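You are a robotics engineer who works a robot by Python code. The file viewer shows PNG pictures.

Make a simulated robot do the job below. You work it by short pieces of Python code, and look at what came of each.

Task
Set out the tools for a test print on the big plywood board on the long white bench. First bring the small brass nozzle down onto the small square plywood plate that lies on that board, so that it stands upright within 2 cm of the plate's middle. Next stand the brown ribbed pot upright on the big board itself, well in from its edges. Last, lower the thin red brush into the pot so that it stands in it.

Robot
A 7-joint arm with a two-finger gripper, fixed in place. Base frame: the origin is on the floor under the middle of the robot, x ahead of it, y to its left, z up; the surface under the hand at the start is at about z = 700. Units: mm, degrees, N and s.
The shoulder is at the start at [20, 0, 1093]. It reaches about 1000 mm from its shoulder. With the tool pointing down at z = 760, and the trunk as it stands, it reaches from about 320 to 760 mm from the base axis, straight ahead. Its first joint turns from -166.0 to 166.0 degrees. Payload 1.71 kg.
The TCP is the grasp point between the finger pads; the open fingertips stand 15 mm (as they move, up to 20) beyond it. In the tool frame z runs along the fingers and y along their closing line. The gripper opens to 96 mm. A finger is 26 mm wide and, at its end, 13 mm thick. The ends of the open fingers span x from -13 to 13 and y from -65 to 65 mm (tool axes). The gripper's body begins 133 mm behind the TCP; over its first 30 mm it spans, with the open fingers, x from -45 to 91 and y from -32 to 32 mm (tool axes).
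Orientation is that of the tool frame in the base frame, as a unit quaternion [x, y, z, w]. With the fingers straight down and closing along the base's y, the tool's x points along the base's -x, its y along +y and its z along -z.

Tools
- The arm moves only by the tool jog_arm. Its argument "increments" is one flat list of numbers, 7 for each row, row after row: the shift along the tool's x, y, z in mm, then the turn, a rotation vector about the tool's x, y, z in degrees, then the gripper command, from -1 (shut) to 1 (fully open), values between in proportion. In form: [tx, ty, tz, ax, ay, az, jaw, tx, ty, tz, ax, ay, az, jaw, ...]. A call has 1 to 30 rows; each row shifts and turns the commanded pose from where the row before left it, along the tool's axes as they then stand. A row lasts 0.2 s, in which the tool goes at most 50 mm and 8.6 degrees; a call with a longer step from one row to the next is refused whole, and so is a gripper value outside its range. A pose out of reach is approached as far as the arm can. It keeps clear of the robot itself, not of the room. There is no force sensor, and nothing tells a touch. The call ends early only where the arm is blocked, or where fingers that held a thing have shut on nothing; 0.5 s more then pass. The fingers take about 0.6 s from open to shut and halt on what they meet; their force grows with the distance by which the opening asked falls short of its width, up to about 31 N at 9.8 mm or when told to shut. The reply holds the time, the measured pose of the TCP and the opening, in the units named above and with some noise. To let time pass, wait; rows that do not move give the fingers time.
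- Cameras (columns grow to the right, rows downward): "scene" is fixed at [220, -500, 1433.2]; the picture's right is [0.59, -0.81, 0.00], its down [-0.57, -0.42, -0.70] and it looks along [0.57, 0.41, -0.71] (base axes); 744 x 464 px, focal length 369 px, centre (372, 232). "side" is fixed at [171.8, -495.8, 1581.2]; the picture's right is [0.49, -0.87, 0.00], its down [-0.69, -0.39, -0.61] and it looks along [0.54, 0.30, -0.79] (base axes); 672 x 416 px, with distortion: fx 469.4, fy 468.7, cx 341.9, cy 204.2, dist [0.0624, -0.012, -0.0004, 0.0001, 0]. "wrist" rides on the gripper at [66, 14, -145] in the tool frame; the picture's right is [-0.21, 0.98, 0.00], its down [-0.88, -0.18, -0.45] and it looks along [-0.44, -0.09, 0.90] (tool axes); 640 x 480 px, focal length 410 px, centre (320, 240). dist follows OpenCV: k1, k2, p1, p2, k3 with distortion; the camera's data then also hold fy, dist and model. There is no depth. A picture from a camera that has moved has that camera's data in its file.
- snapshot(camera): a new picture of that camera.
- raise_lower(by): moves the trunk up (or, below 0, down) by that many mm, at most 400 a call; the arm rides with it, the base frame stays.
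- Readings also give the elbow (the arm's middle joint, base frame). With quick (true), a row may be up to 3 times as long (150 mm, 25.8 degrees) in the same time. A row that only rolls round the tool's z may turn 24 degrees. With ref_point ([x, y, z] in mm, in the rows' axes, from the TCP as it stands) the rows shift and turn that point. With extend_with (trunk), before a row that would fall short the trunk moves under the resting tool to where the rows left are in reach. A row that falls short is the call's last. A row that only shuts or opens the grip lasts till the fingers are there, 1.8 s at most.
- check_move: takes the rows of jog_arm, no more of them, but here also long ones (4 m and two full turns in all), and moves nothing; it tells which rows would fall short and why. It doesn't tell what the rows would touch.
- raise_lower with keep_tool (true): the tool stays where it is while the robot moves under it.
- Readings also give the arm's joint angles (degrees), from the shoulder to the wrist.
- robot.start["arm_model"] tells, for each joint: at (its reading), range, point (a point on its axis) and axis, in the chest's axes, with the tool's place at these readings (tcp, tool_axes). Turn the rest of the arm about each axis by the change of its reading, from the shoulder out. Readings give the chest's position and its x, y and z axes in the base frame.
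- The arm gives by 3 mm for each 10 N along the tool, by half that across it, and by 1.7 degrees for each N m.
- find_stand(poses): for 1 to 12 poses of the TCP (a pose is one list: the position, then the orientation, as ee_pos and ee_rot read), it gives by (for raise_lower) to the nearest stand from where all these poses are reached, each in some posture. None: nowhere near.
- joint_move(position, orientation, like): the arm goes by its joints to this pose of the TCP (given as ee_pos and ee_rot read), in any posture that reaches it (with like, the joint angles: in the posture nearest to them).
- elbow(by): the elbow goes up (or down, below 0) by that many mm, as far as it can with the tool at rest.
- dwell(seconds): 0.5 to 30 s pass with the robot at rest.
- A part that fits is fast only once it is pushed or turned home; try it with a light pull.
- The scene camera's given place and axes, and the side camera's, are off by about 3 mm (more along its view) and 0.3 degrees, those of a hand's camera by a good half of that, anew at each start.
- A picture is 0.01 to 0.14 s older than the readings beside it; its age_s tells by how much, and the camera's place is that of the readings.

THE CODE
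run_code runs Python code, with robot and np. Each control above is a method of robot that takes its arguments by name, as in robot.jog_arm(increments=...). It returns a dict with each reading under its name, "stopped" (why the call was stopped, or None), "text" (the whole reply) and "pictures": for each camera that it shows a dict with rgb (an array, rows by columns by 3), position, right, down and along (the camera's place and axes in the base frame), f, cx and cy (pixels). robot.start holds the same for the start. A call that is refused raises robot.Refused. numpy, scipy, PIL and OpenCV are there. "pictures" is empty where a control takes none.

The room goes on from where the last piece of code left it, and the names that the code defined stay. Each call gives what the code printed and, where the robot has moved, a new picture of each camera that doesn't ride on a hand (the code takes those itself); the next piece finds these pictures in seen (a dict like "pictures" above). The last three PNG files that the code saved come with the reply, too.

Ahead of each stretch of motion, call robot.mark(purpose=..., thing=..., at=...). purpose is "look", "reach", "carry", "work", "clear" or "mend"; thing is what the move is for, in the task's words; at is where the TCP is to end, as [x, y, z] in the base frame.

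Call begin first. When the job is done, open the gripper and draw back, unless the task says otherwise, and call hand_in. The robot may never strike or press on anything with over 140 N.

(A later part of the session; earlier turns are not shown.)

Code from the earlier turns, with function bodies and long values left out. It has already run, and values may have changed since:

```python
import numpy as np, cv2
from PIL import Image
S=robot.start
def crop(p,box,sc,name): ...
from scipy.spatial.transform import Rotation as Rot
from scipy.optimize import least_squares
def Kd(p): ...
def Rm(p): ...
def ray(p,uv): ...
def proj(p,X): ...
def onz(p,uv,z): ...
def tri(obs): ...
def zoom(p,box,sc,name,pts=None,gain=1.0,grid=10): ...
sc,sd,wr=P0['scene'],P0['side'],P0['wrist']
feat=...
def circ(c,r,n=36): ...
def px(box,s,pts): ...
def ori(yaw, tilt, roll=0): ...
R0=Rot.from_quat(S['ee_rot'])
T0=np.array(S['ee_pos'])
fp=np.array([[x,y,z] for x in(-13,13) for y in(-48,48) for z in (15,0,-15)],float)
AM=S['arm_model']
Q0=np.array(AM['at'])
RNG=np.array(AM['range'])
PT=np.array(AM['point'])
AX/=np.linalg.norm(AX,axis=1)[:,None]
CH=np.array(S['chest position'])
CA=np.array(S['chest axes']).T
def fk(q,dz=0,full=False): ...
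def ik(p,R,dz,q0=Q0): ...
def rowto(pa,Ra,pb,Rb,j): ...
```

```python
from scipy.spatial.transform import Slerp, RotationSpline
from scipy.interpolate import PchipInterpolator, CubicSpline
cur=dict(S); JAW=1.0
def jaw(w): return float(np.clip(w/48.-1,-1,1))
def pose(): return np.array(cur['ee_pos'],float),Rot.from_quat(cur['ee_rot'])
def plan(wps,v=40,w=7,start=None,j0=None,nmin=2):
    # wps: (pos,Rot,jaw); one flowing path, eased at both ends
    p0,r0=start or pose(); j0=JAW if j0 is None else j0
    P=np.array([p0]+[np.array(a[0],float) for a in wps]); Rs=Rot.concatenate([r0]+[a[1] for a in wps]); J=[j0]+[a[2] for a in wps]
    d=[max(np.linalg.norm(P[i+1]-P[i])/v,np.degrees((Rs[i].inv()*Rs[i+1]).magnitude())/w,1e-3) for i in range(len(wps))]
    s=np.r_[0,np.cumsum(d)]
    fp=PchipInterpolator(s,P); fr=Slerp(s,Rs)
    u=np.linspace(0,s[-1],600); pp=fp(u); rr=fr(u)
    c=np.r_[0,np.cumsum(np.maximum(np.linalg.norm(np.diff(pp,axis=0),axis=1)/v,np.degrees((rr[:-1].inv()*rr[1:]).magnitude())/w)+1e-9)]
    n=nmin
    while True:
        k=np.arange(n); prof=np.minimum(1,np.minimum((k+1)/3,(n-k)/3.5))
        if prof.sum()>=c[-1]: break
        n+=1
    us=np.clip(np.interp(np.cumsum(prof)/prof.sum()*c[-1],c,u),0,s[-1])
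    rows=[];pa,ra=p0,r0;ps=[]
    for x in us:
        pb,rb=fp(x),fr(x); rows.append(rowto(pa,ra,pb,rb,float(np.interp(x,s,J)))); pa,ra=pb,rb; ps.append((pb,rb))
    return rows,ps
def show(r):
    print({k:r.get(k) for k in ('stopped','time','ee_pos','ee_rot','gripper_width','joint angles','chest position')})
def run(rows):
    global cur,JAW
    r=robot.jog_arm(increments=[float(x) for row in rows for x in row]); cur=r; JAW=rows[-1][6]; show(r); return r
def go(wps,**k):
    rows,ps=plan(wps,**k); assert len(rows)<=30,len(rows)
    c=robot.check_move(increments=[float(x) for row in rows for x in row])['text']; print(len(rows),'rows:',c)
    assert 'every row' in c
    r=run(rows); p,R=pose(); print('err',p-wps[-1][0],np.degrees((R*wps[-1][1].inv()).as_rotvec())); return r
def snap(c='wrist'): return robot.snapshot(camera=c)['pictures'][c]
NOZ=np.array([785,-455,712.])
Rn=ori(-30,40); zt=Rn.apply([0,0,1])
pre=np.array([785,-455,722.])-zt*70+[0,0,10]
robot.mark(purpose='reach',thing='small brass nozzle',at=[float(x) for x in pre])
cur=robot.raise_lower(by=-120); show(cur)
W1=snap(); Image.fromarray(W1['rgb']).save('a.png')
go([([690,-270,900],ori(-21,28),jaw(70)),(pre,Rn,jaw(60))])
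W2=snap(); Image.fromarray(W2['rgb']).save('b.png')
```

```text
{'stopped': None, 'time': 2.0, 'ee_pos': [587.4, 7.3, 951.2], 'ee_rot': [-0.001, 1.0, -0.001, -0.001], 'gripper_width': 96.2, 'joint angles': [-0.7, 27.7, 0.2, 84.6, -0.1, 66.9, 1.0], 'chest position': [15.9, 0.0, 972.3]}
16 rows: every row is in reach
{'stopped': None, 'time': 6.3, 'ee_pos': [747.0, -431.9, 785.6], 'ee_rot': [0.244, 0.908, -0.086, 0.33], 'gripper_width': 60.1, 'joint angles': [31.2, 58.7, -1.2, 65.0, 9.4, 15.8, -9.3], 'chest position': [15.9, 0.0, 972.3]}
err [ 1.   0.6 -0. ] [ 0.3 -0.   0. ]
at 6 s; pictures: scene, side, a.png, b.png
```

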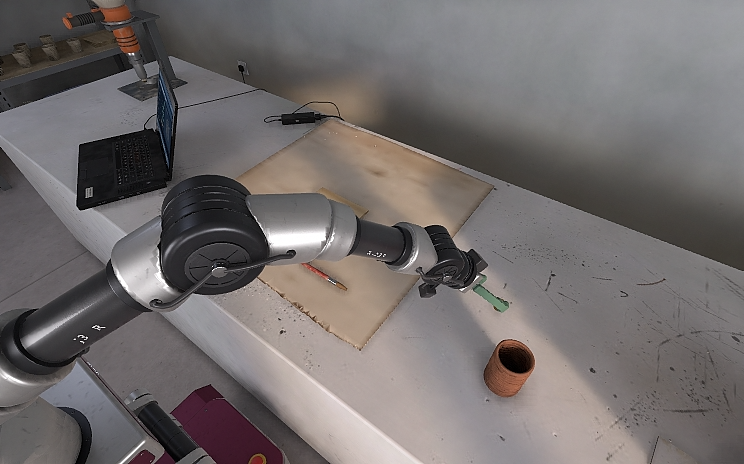

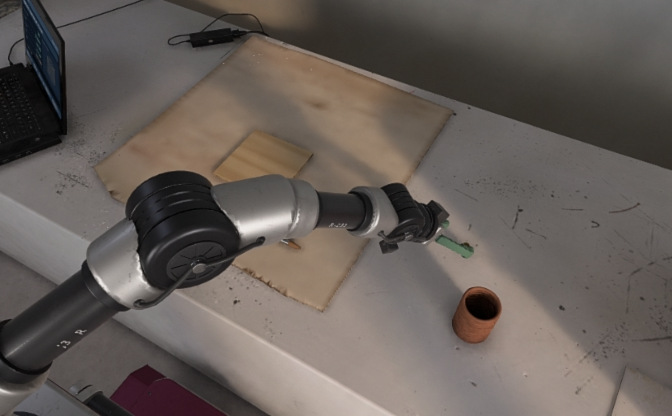

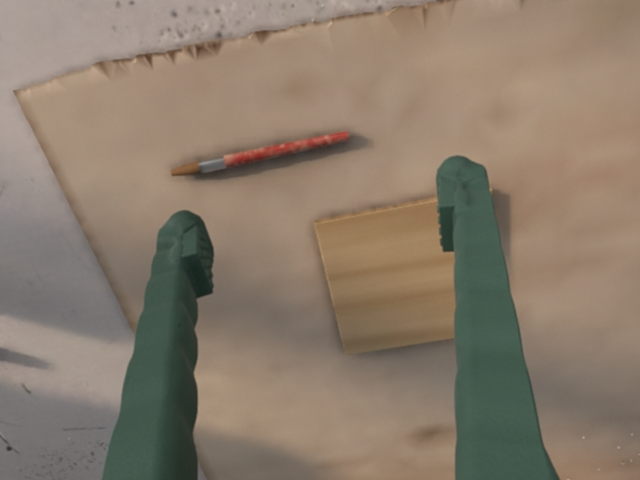

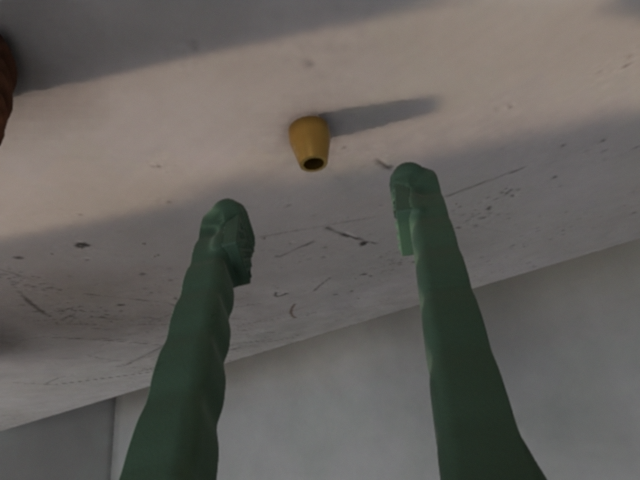

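```python
pts=np.vstack([circ([784.5,-455,724],7.5,16),circ([784.5,-455,700],12,20)])
zoom(W2,(275,100,405,185),9,'a.png',gain=1.6,pts=proj(W2,pts))
zoom(W1,(160,115,370,240),5,'b.png',gain=1.4)
zoom(wr,(0,280,140,440),6,'c.png',gain=1.5)
```

```text
at 6 s; pictures: a.png, b.png, c.png
```

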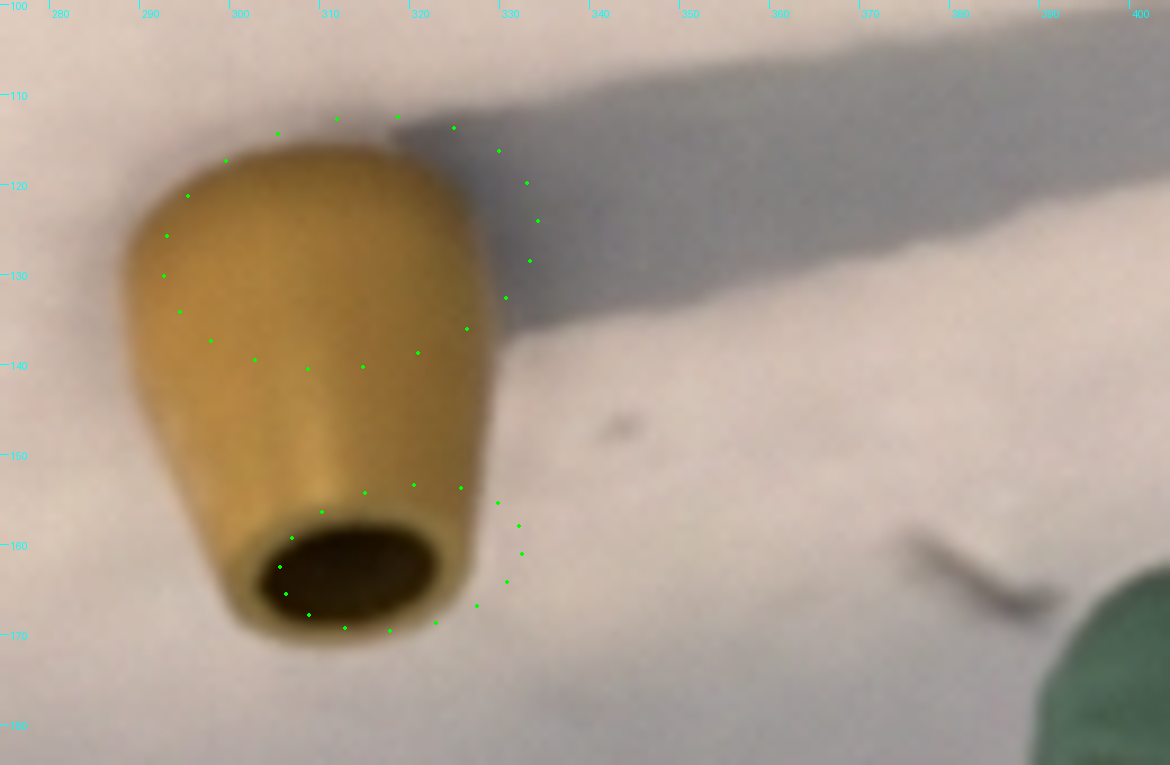

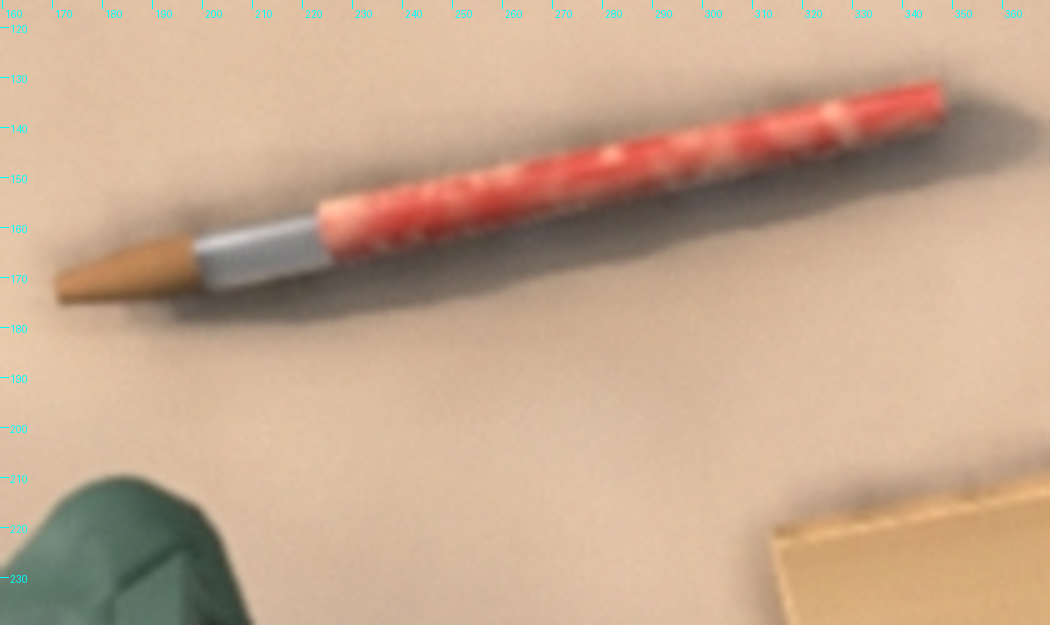

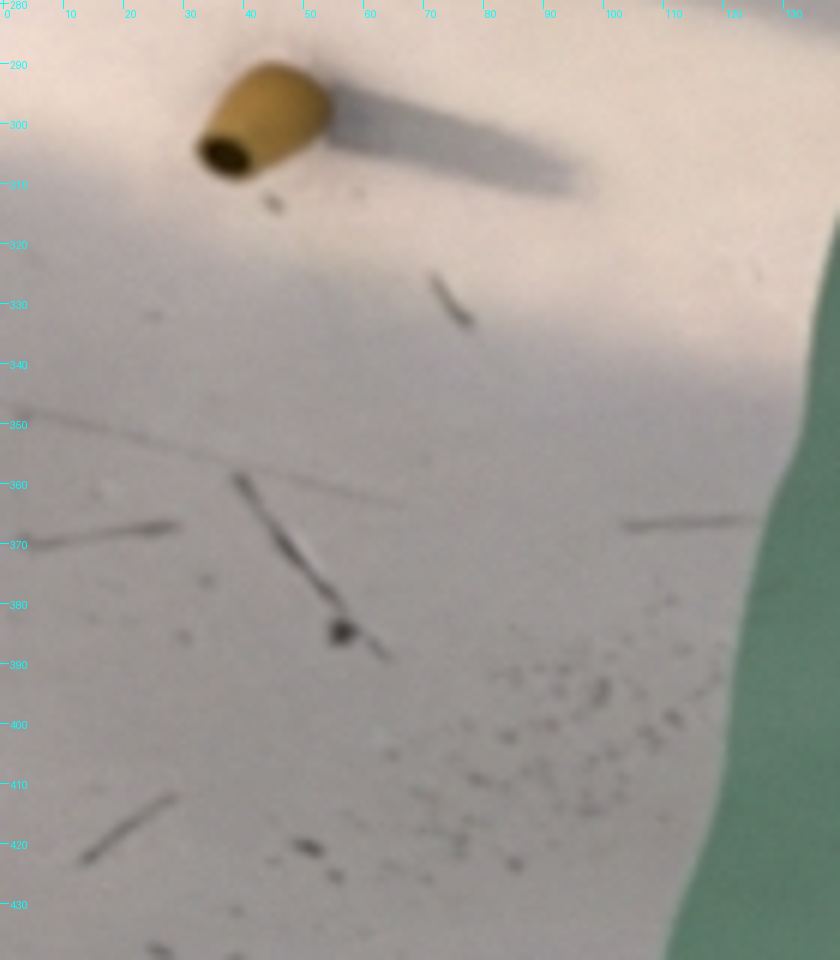

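```python
zoom(W2,(240,140,440,330),5,'a.png',gain=1.8)
zoom(sc,(470,215,600,320),8,'b.png',gain=1.4)
zoom(sd,(435,160,565,265),8,'c.png',gain=1.7)
```

```text
at 6 s; pictures: a.png, b.png, c.png
```

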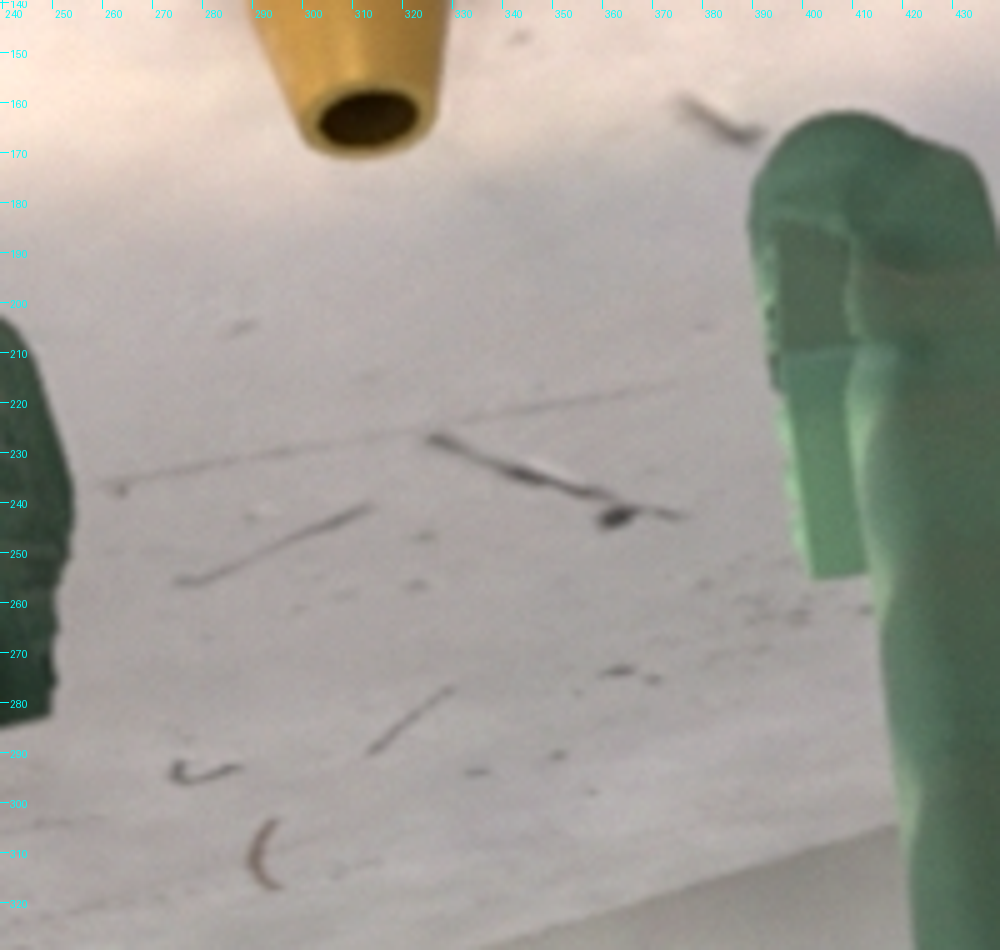

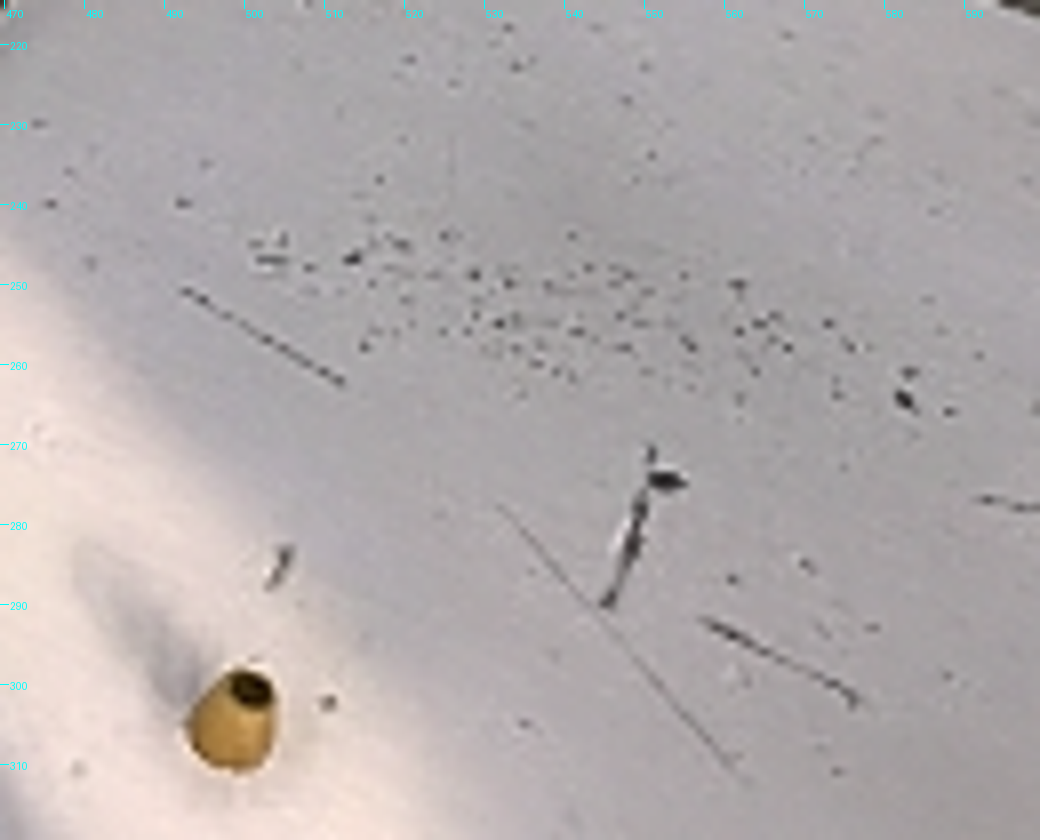

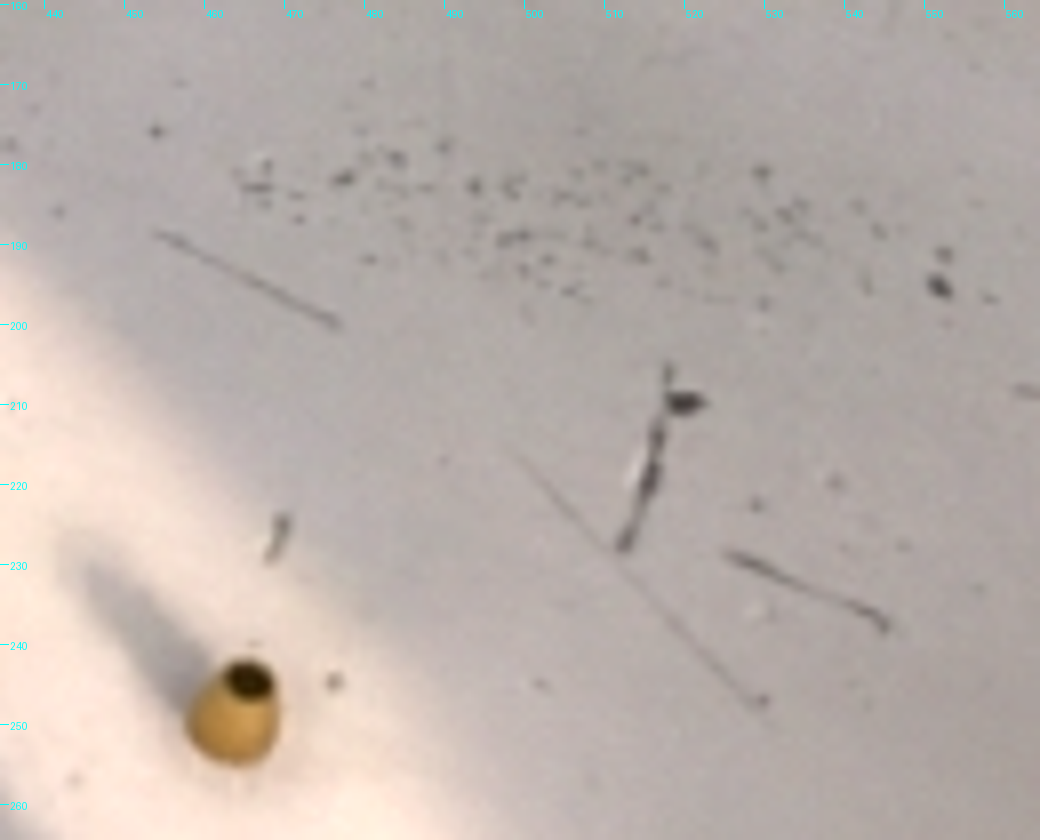

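```python
feat['noz_top']=[(sc,(500.9,300.7)),(sd,(465.6,244.6)),(wr,(36.5,305.3)),(W2,(313.2,163.1))]
feat['b_dot']=[(sc,(552.6,274.5)),(sd,(520,209.8)),(wr,(56.5,384.8)),(W2,(362.8,243))]
feat['b_l0']=[(sc,(545.4,289.7)),(sd,(512.4,227.6)),(wr,(39.3,359.3)),(W2,(326.5,227.2))]
feat['b_s']=[(sc,(505.2,283.7)),(sd,(469.8,224.7)),(wr,(76.8,333)),(W2,(388.3,166.5))]
feat['b_sp']=[(sc,(510.5,302.3)),(sd,(476.3,244.7)),(wr,(44.7,313.3))]
feat['b_sp2']=[(sc,(501.3,297)),(sd,(466.2,240)),(wr,(58.8,311.5)),(W2,(343.3,146.9))]
feat['b_sp3']=[(sc,(535,304.9)),(sd,(502.1,245)),(wr,(24.8,332)),(W2,(287.7,205))]
feat['b_sp4']=[(sc,(582.5,264.4)),(sd,(551.9,195.2)),(wr,(50.8,420.8)),(W2,(363.3,273.7))]
feat['b_sp5']=[(sc,(561,286.8)),(sd,(529,222.4)),(wr,(33.8,376.2)),(W2,(324.3,247))]
feat['br_end'].append((W1,(348.2,135)));feat['br_fer'].append((W1,(224.5,161.3)));feat['br_fer2'].append((W1,(199.3,167)));feat['br_tip'].append((W1,(170.8,172)))
feat['plate_nr'].append((W1,(314.3,222.7)));feat['plate_fr'].append((W1,(344,353.3)))
def camkind(p): return {744:0,672:1,640:2}[p['rgb'].shape[1]]
def adj(p,c):
    R=Rm(p); U,_,V=np.linalg.svd(R); R=U@V
    q=dict(p); q['position']=np.array(p['position'])+R.T@c[:3]; R2=Rot.from_rotvec(np.radians(c[3:6])).as_matrix()@R
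    q['right'],q['down'],q['along']=R2; return q
def BA(feat):
    names=list(feat); wp=[]
    for n in names:
        for p,_ in feat[n]:
            if camkind(p)==2 and not any(p is w for w in wp): wp.append(p)
    X0=np.array([tri(feat[n])[0] for n in names]); nw=len(wp)
    def res(x):
        C=x[:18].reshape(3,6); Wn=x[18:18+6*nw].reshape(-1,6); zb=x[18+6*nw]; X=x[19+6*nw:].reshape(-1,3)
        r=list((C/np.array([[3,3,4,.3,.3,.3]]*2+[[1.7,1.7,2.2,.17,.17,.17]])).ravel())+list((Wn/[.5,.5,.5,.1,.1,.1]).ravel())
        cache={}
        for n,Xi in zip(names,X):
            for p,uv in feat[n]:
                if id(p) not in cache:
                    k=camkind(p); c=C[k]+(Wn[[id(w) for w in wp].index(id(p))] if k==2 else 0); cache[id(p)]=adj(p,c)
                r+=list((proj(cache[id(p)],Xi)[0]-uv)/(1.2 if n.startswith('board') else .4))
            if n.startswith('b_'): r.append((Xi[2]-zb)/.5)
        return np.array(r)
    f=least_squares(res,np.r_[np.zeros(18+6*nw),700,X0.ravel()],loss='soft_l1')
    sg=np.sqrt(np.diag(np.linalg.inv(f.jac.T@f.jac)))
    C=f.x[:18].reshape(3,6)
    with np.printoptions(precision=2): print(C); print('zb',f.x[18+6*nw],sg[18+6*nw],'rms',np.std(f.fun))
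    X=dict(zip(names,f.x[19+6*nw:].reshape(-1,3)))
    for n,s in zip(names,sg[19+6*nw:].reshape(-1,3)): print(n,X[n],s)
    return C,X
CAL,X=BA(feat)
def cal(p): return adj(p,CAL[camkind(p)])
t=X['noz_top']; zb=X['b_sp2'][2]
pts=np.vstack([circ(t,7.5,16),circ([t[0],t[1],zb],11,20)])
zoom(W2,(275,100,405,185),9,'a.png',gain=1.6,pts=proj(cal(W2),pts))
p,R=pose()
fp=np.array([[x,y,z] for x in(-13,0,13) for y in(-30,30) for z in (18,0,-18)],float)
zoom(W2,(180,140,470,300),4,'b.png',gain=1.8,pts=proj(cal(W2),p+R.apply(fp)))
```

```text
[[-0.22  0.25  0.17  0.17 -0.23 -0.01]
 [ 0.35  2.02 -0.28  0.15 -0.02 -0.15]
 [ 0.03 -0.09 -3.02  0.01  0.04  0.01]]
zb 698.0898405139367 2.300608280504597 rms 0.46274380112375824
plate_nr [689.3 -18.4 711.7] [2.2 2.  3.7]
plate_fr [867.9 -19.9 711.2] [2.6 2.2 3.1]
plate_nl [692.7 164.4 704.9] [10.  13.  16.1]
plate_fl [864.8 156.6 715.8] [14.8 14.3 17.7]
br_end [608.5  31.7 707.7] [1.9 2.  3.2]
br_fer [608.1 -89.4 711.8] [1.8 2.  2.8]
br_fer2 [ 608.4 -114.8  711.6] [1.8 2.  2.6]
br_tip [ 608.4 -145.1  709. ] [1.8 2.  2.6]
board_nr [ 508.5 -261.9  697.8] [2.  2.4 3.5]
board_fr [1205.  -271.9  698.7] [6.4 3.2 5.2]
noz_top [ 783.4 -458.2  722.7] [2.2 2.4 2.2]
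b_dot [ 954.7 -533.   698.1] [2.8 2.7 2.3]
b_l0 [ 896.2 -533.   698.1] [2.6 2.6 2.3]
b_s [ 857.6 -446.6  697.8] [2.4 2.3 2.3]
b_sp [ 812.4 -477.6  698.1] [2.3 2.4 2.3]
b_sp2 [ 813.7 -454.3  698.3] [2.2 2.3 2.3]
b_sp3 [ 839.4 -527.   698.1] [2.4 2.6 2.3]
b_sp4 [1034.  -585.4  698.1] [3.2 2.9 2.4]
b_sp5 [ 928.5 -561.3  698.2] [2.7 2.8 2.3]
at 6 s; pictures: a.png, b.png
```

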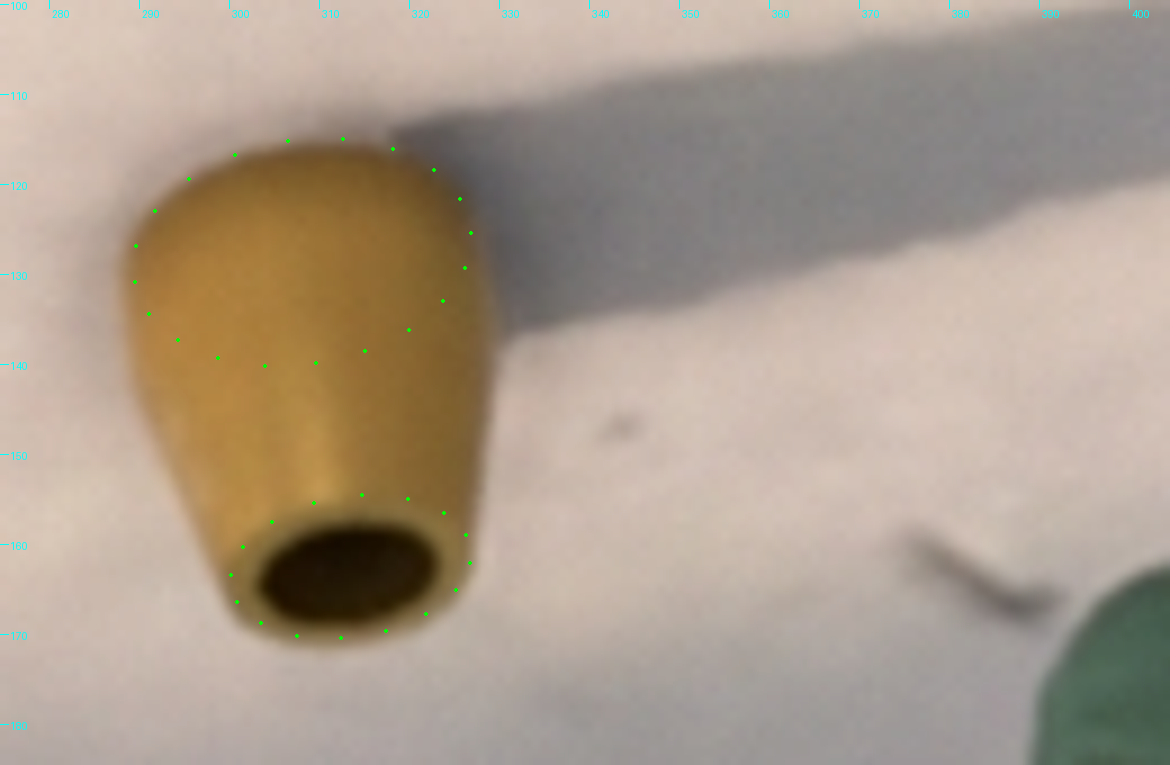

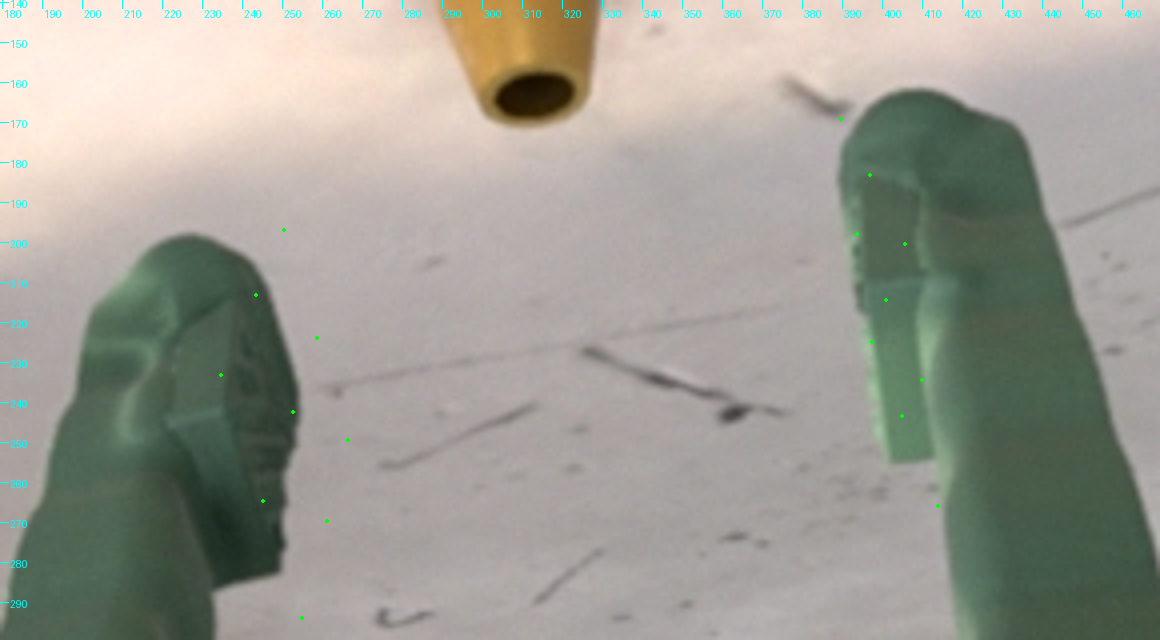

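```python
def rel(p,pos,quat):
    R=Rot.from_quat(quat)
    with np.printoptions(precision=4): print(R.inv().apply(p['position']-np.array(pos)),R.inv().apply(p['along']),R.inv().apply(p['right']))
rel(wr,S['ee_pos'],S['ee_rot']); rel(W1,[587.4, 7.3, 951.2],[-0.001, 1.0, -0.001, -0.001]); rel(W2,cur['ee_pos'],cur['ee_rot'])
for i in range(4):
    r=robot.snapshot(camera='wrist'); rel(r['pictures']['wrist'],cur['ee_pos'],cur['ee_rot'])
print(r['text'],r['taken']); print(cur['text'])
W2b=r['pictures']['wrist']
zoom(W2b,(275,100,405,185),9,'a.png',gain=1.6,pts=proj(cal(W2b),pts))
p,R=pose(); print(fk(np.array(cur['joint angles']),-120)[0])
fp=np.array([[x,y,z] for x in(-13,13) for y in(-36,36) for z in (18,)],float)
zoom(seen['scene'],(450,260,530,330),12,'b.png',gain=1.3,pts=proj(cal(seen['scene']),p+R.apply(fp)))
zoom(seen['side'],(410,205,490,275),12,'c.png',gain=1.6,pts=proj(cal(seen['side']),p+R.apply(fp)))
```

```text
[  64.2603   13.94   -144.0998] [-0.4354 -0.0901  0.8957] [-0.2077  0.9782 -0.0026]
[  64.6607   15.3376 -145.7018] [-0.4366 -0.0897  0.8952] [-0.2077  0.9782 -0.0033]
[  66.1498   11.8719 -144.9531] [-0.4364 -0.0925  0.895 ] [-0.2048  0.9788  0.0014]
[  66.1498   11.8719 -144.9531] [-0.4364 -0.0925  0.895 ] [-0.2048  0.9788  0.0014]
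[  66.1498   11.8719 -144.9531] [-0.4364 -0.0925  0.895 ] [-0.2048  0.9788  0.0014]
[  66.1498   11.8719 -144.9531] [-0.4364 -0.0925  0.895 ] [-0.2048  0.9788  0.0014]
[  66.1498   11.8719 -144.9531] [-0.4364 -0.0925  0.895 ] [-0.2048  0.9788  0.0014]
taken 
time: 6.3
ee_pos: [747.0, -431.9, 785.6]
ee_rot: [0.244, 0.908, -0.086, 0.33]
gripper_width: 60.1
joint angles: [31.2, 58.7, -1.2, 65.0, 9.4, 15.8, -9.3]
elbow: [332.1, -190.0, 1145.6]
joints allow a turn about the tool's z of: [210.0, -210.0]
trunk travel left (down, up): [-51.0, 334.0]
chest position: [15.9, 0.0, 972.3]
chest axes: [[0.9999, -0.0001, -0.0166], [0.0001, 1.0, 0.0], [0.0166, 0.0, 0.9999]]
[ 732.8 -433.9  799.2]
at 6 s; pictures: a.png, b.png, c.png
```

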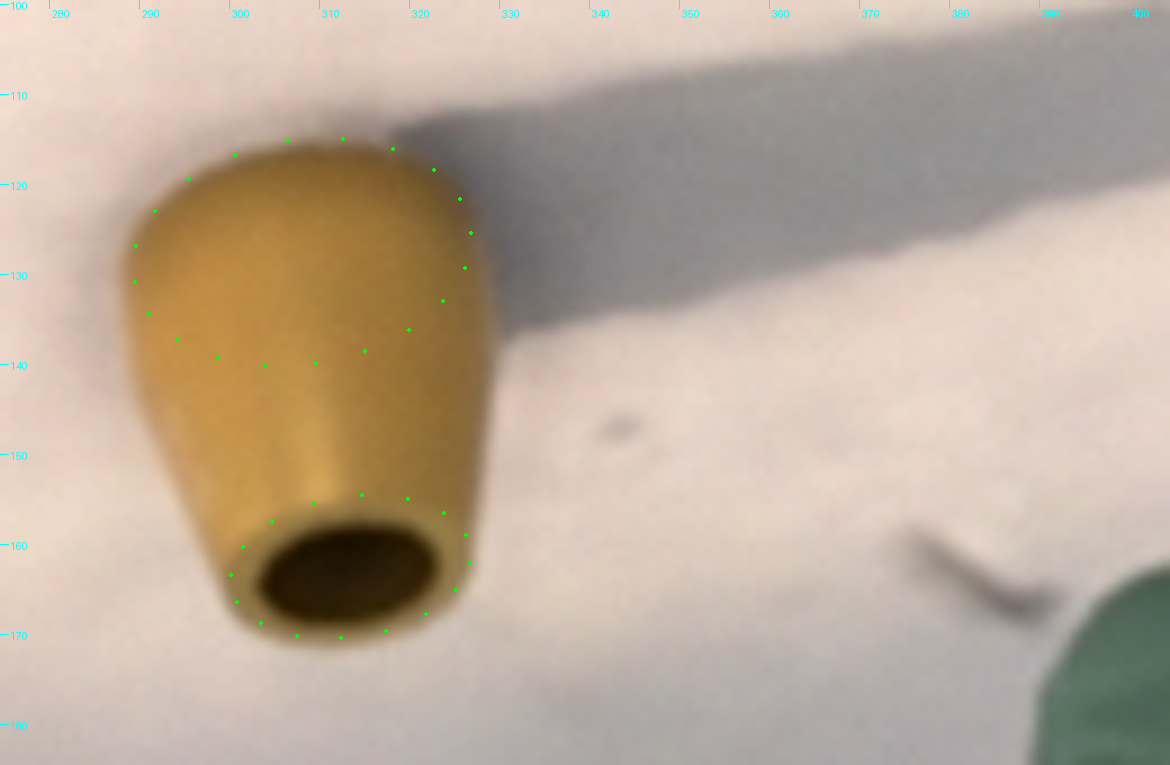

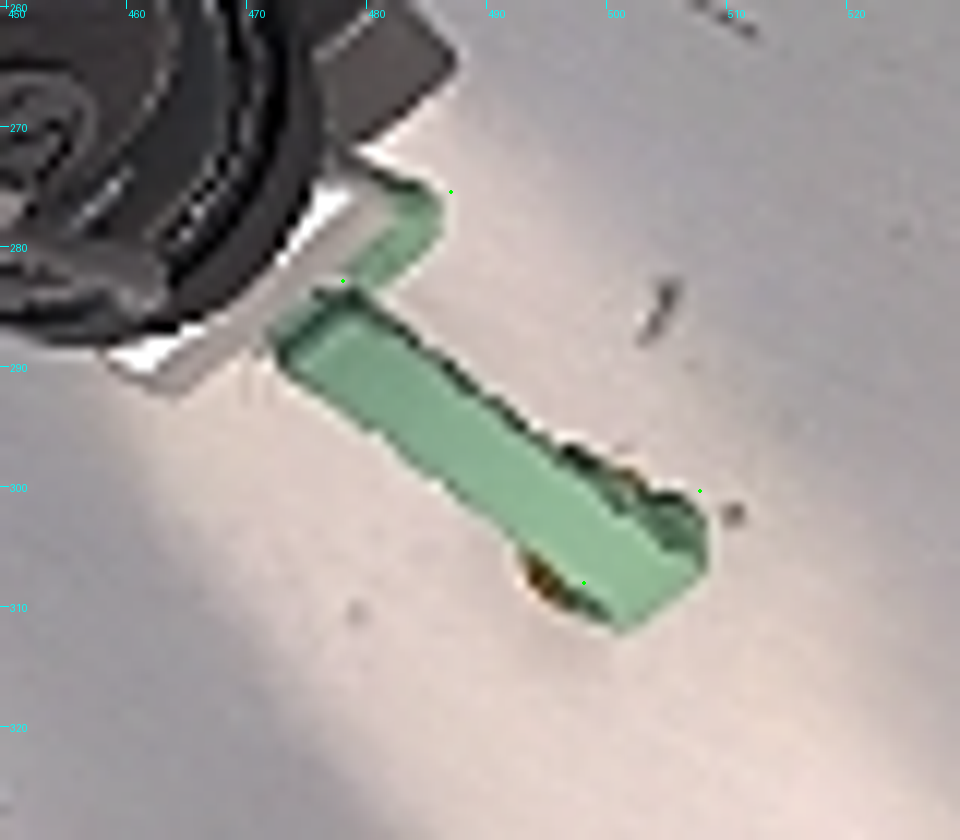

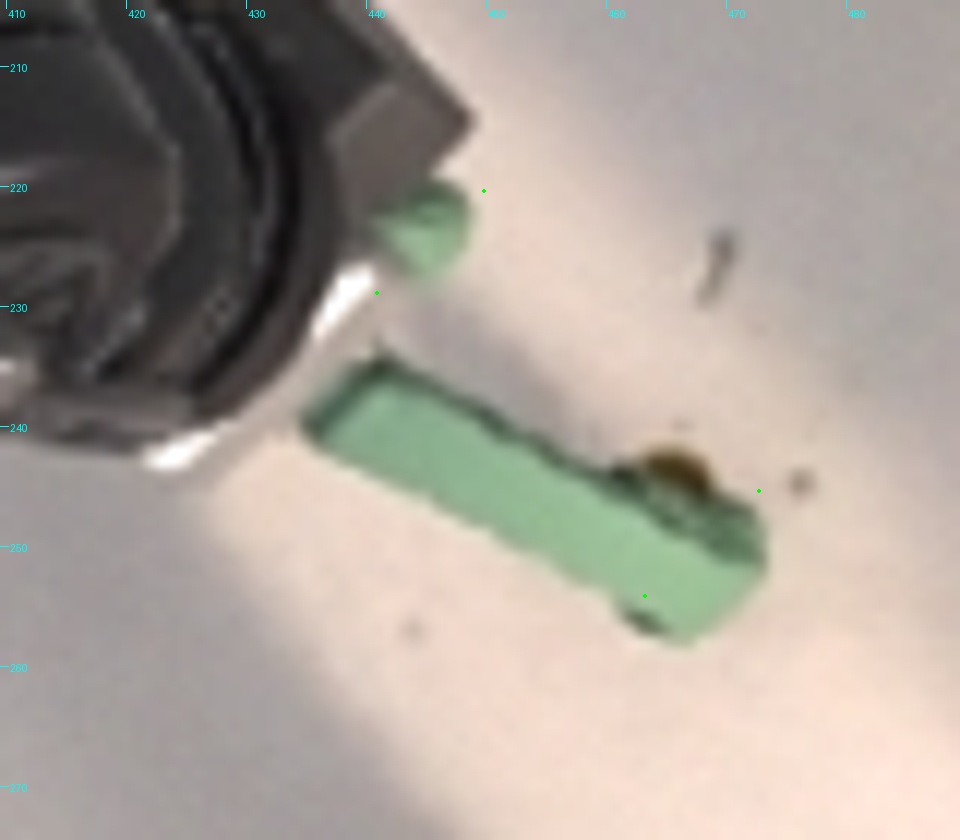

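```python
_a=np.array([-0.4361,-0.0908,0.8953]);_a/=np.linalg.norm(_a);_r=np.array([-0.2060,0.9785,0]);_r-=_a*(_r@_a);_r/=np.linalg.norm(_r)
RC=np.array([_r,np.cross(_a,_r),_a])
def campose(w):
    R=Rot.from_matrix(Rm(w).T@RC); return w['position']-R.apply([66,14,-145]),R
def best(w):
    a,A=campose(w); b,B=pose(); return (a+b)/2,Rot.concatenate([A,B]).mean()
print(campose(W2)[0],pose()[0])
G=np.array([781.2,-456.9,722.5])
robot.mark(purpose='reach',thing='small brass nozzle',at=G.tolist())
go([(G,Rn,jaw(44))],v=20,start=campose(W2))
W3=snap(); print(campose(W3)[0])
zoom(W3,(200,130,440,310),4,'a.png',gain=1.7,pts=proj(cal(W3),pts))
```

```text
[ 745.7 -433.9  785.5] [ 747.  -431.9  785.6]
7 rows: every row is in reach
{'stopped': None, 'time': 8.2, 'ee_pos': [780.0, -456.1, 722.6], 'ee_rot': [0.246, 0.907, -0.089, 0.33], 'gripper_width': 43.8, 'joint angles': [30.7, 71.9, -2.8, 47.1, 9.4, 20.5, -7.7], 'chest position': [16.0, 0.1, 972.3]}
err [-1.2  0.8  0.1] [ 0.1 -0.  -0.3]
[ 781.3 -455.1  722.2]
at 8 s; pictures: scene, side, a.png
```

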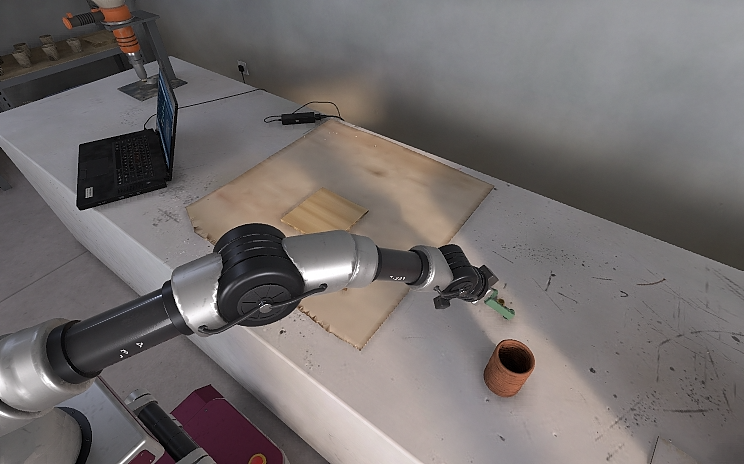

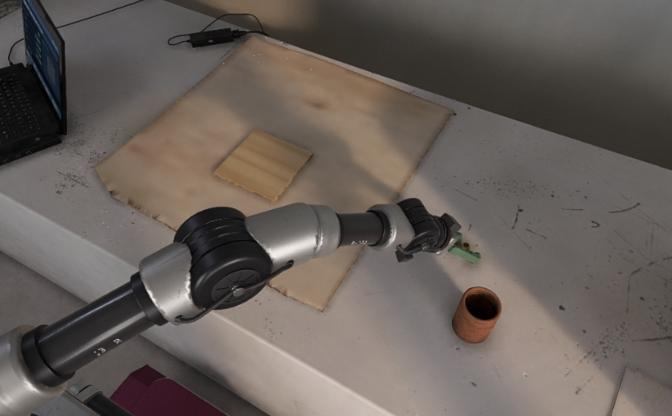

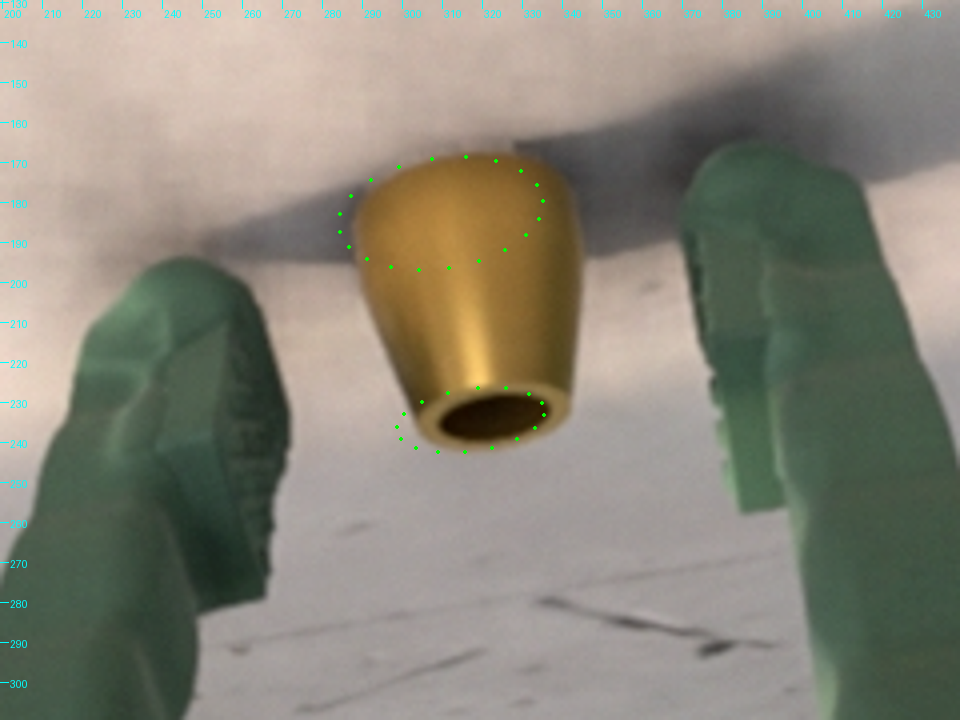

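```python
run([[0]*6+[jaw(30)],[0]*6+[jaw(14)],[0]*6+[jaw(14)]])
W4=snap(); print(campose(W4)[0])
zoom(W4,(200,130,440,310),4,'a.png',gain=1.7)
```

```text
{'stopped': None, 'time': 9.4, 'ee_pos': [780.0, -456.2, 722.6], 'ee_rot': [0.245, 0.908, -0.09, 0.327], 'gripper_width': 20.7, 'joint angles': [30.7, 72.0, -2.9, 46.8, 9.3, 20.8, -7.7], 'chest position': [16.0, 0.0, 972.3]}
[ 780.9 -456.1  723. ]
at 9 s; pictures: scene, side, a.png
```

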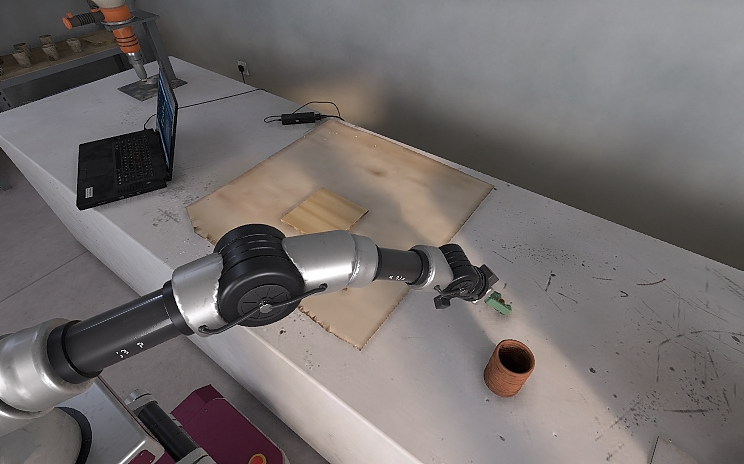

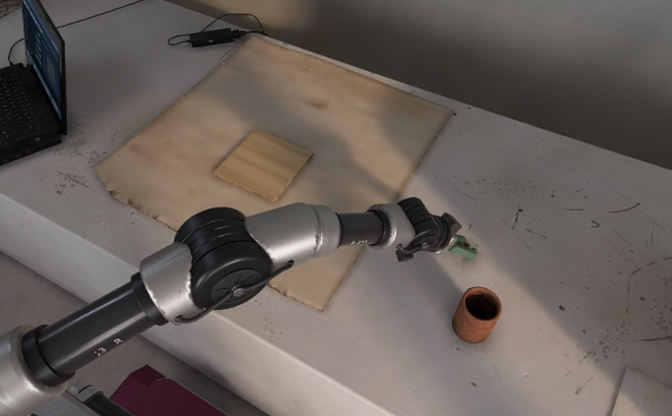

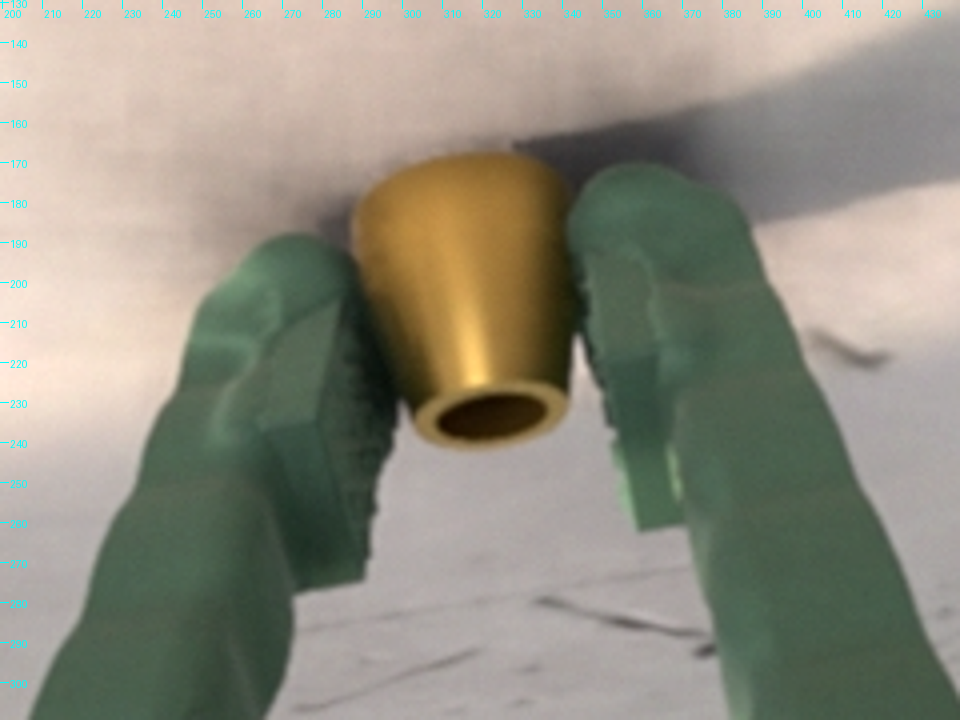

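```python
cs=[np.mean([onz(cal(p),uv,711.5) for p,uv in feat[k]],0) for k in ('plate_nr','plate_fr','plate_fl','plate_nl')]
PC=np.mean(cs,0); print(cs,PC)
Rp=ori(5,40); hov=np.array([PC[0]-2.5,PC[1],762])
robot.mark(purpose='carry',thing='small brass nozzle',at=[float(hov[0]),float(hov[1]),736.])
J=JAW
go([([779,-450,765],Rn,J),([776,-350,805],ori(-24,40),J),([776,-10,805],ori(0,40),J),(hov,Rp,J)],start=best(W4))
W5=snap(); print(campose(W5)[0])
zoom(W5,(0,0,640,480),2,'a.png',gain=1.4,grid=20,pts=proj(cal(W5),cs+[PC]))
zoom(W5,(200,130,440,310),4,'b.png',gain=1.7)
```

```text
[array([690.3, -18.2, 711.5]), array([867.4, -19.8, 711.5]), array([868.6, 160.2, 711.5]), array([688.6, 158.9, 711.5])] [778.7  70.3 711.5]
17 rows: every row is in reach
{'stopped': None, 'time': 13.3, 'ee_pos': [773.6, 71.6, 760.1], 'ee_rot': [-0.043, 0.938, 0.013, 0.344], 'gripper_width': 13.8, 'joint angles': [-6.2, 49.6, -0.7, 91.2, 6.6, -2.1, -6.1], 'chest position': [16.0, 0.0, 972.3]}
err [-2.6  1.3 -1.9] [-0.3 -0.3  0.1]
[773.4  70.9 760. ]
at 13 s; pictures: scene, side, a.png, b.png
```

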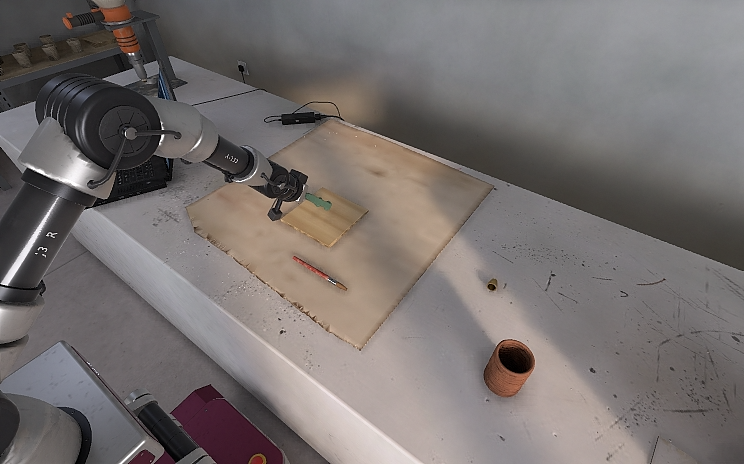

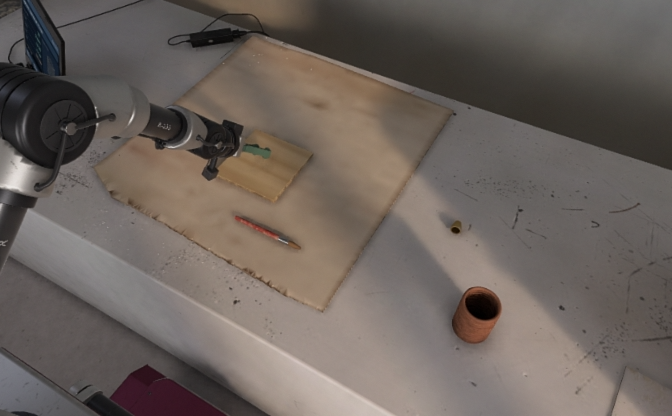

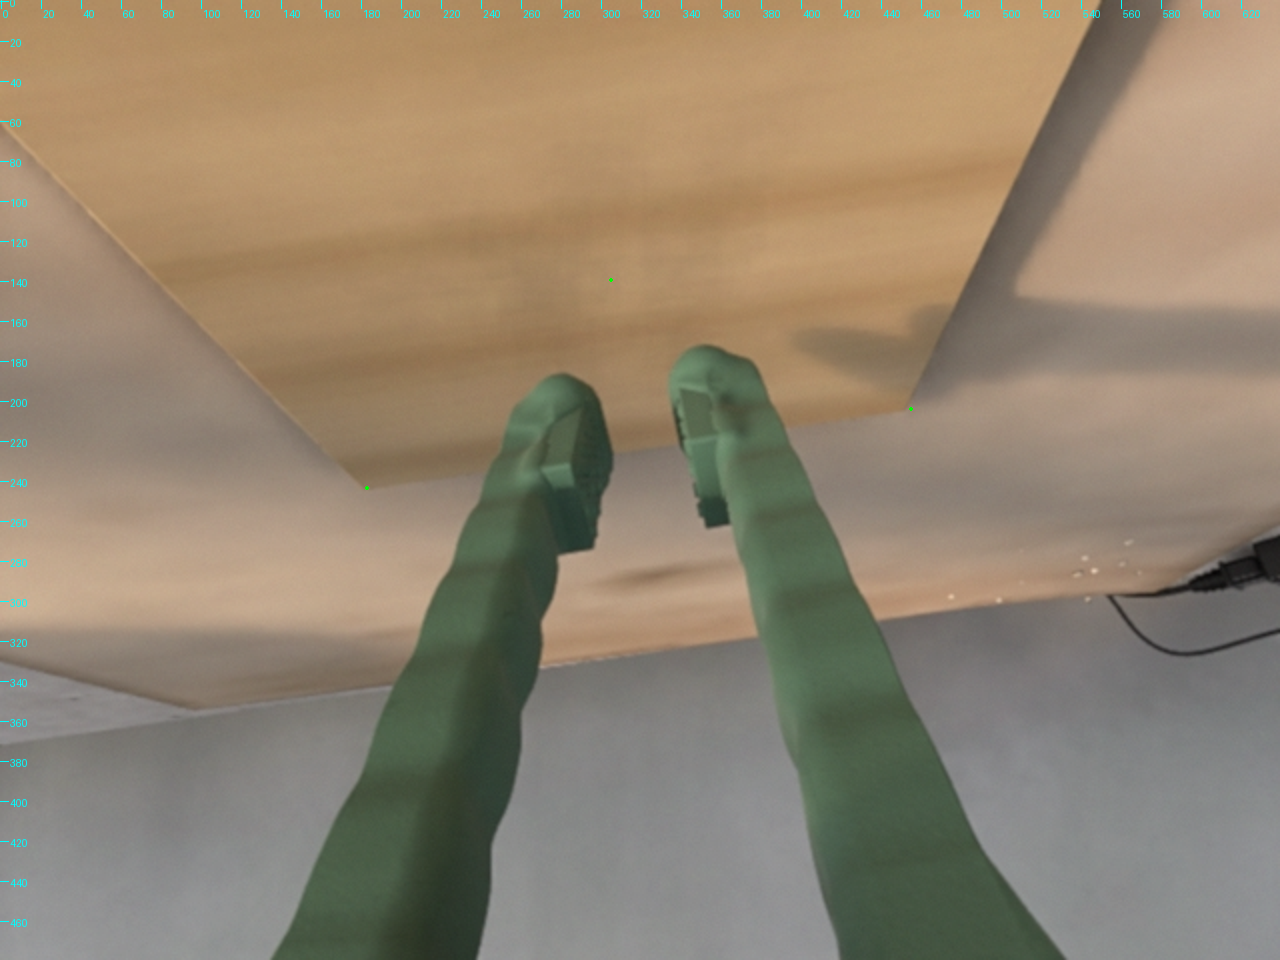

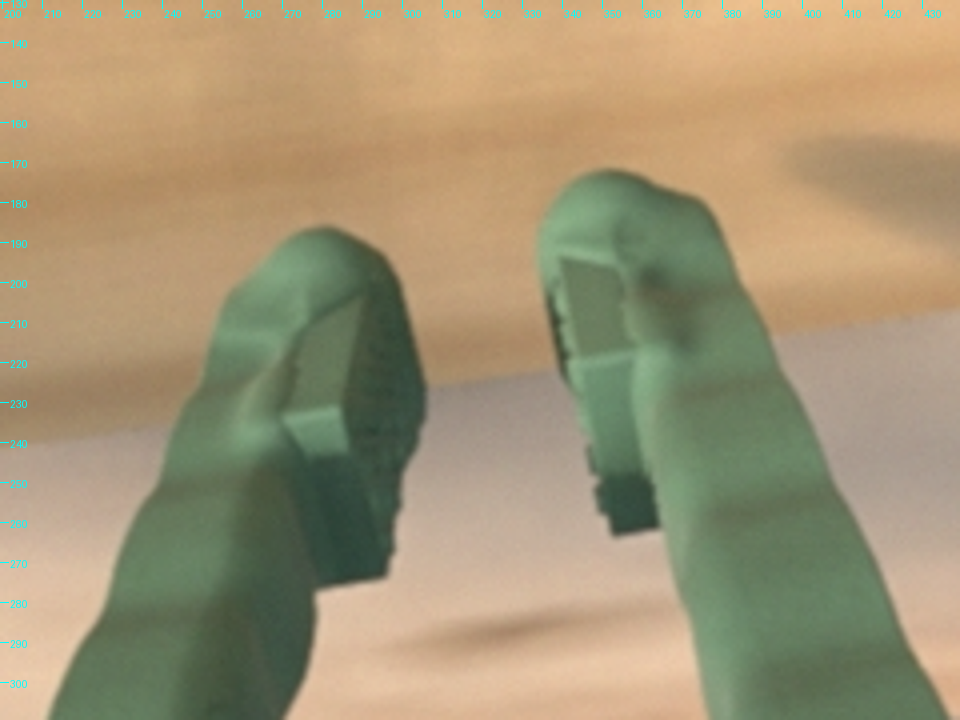

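```python
def avg(c,n=6):
    ps=[snap(c) for i in range(n)]; p=dict(ps[-1]); p['rgb']=np.mean([q['rgb'] for q in ps],0).round().astype(np.uint8); return p
s1,d1=avg('scene'),avg('side')
zoom(s1,(477,270,507,300),24,'a.png',gain=1.3,grid=5)
zoom(d1,(441,213,471,243),24,'b.png',gain=1.6,grid=5)
zoom(seen['side'],(441,213,471,243),24,'c.png',gain=1.6,grid=5)
```

```text
at 13 s; pictures: a.png, b.png, c.png
```

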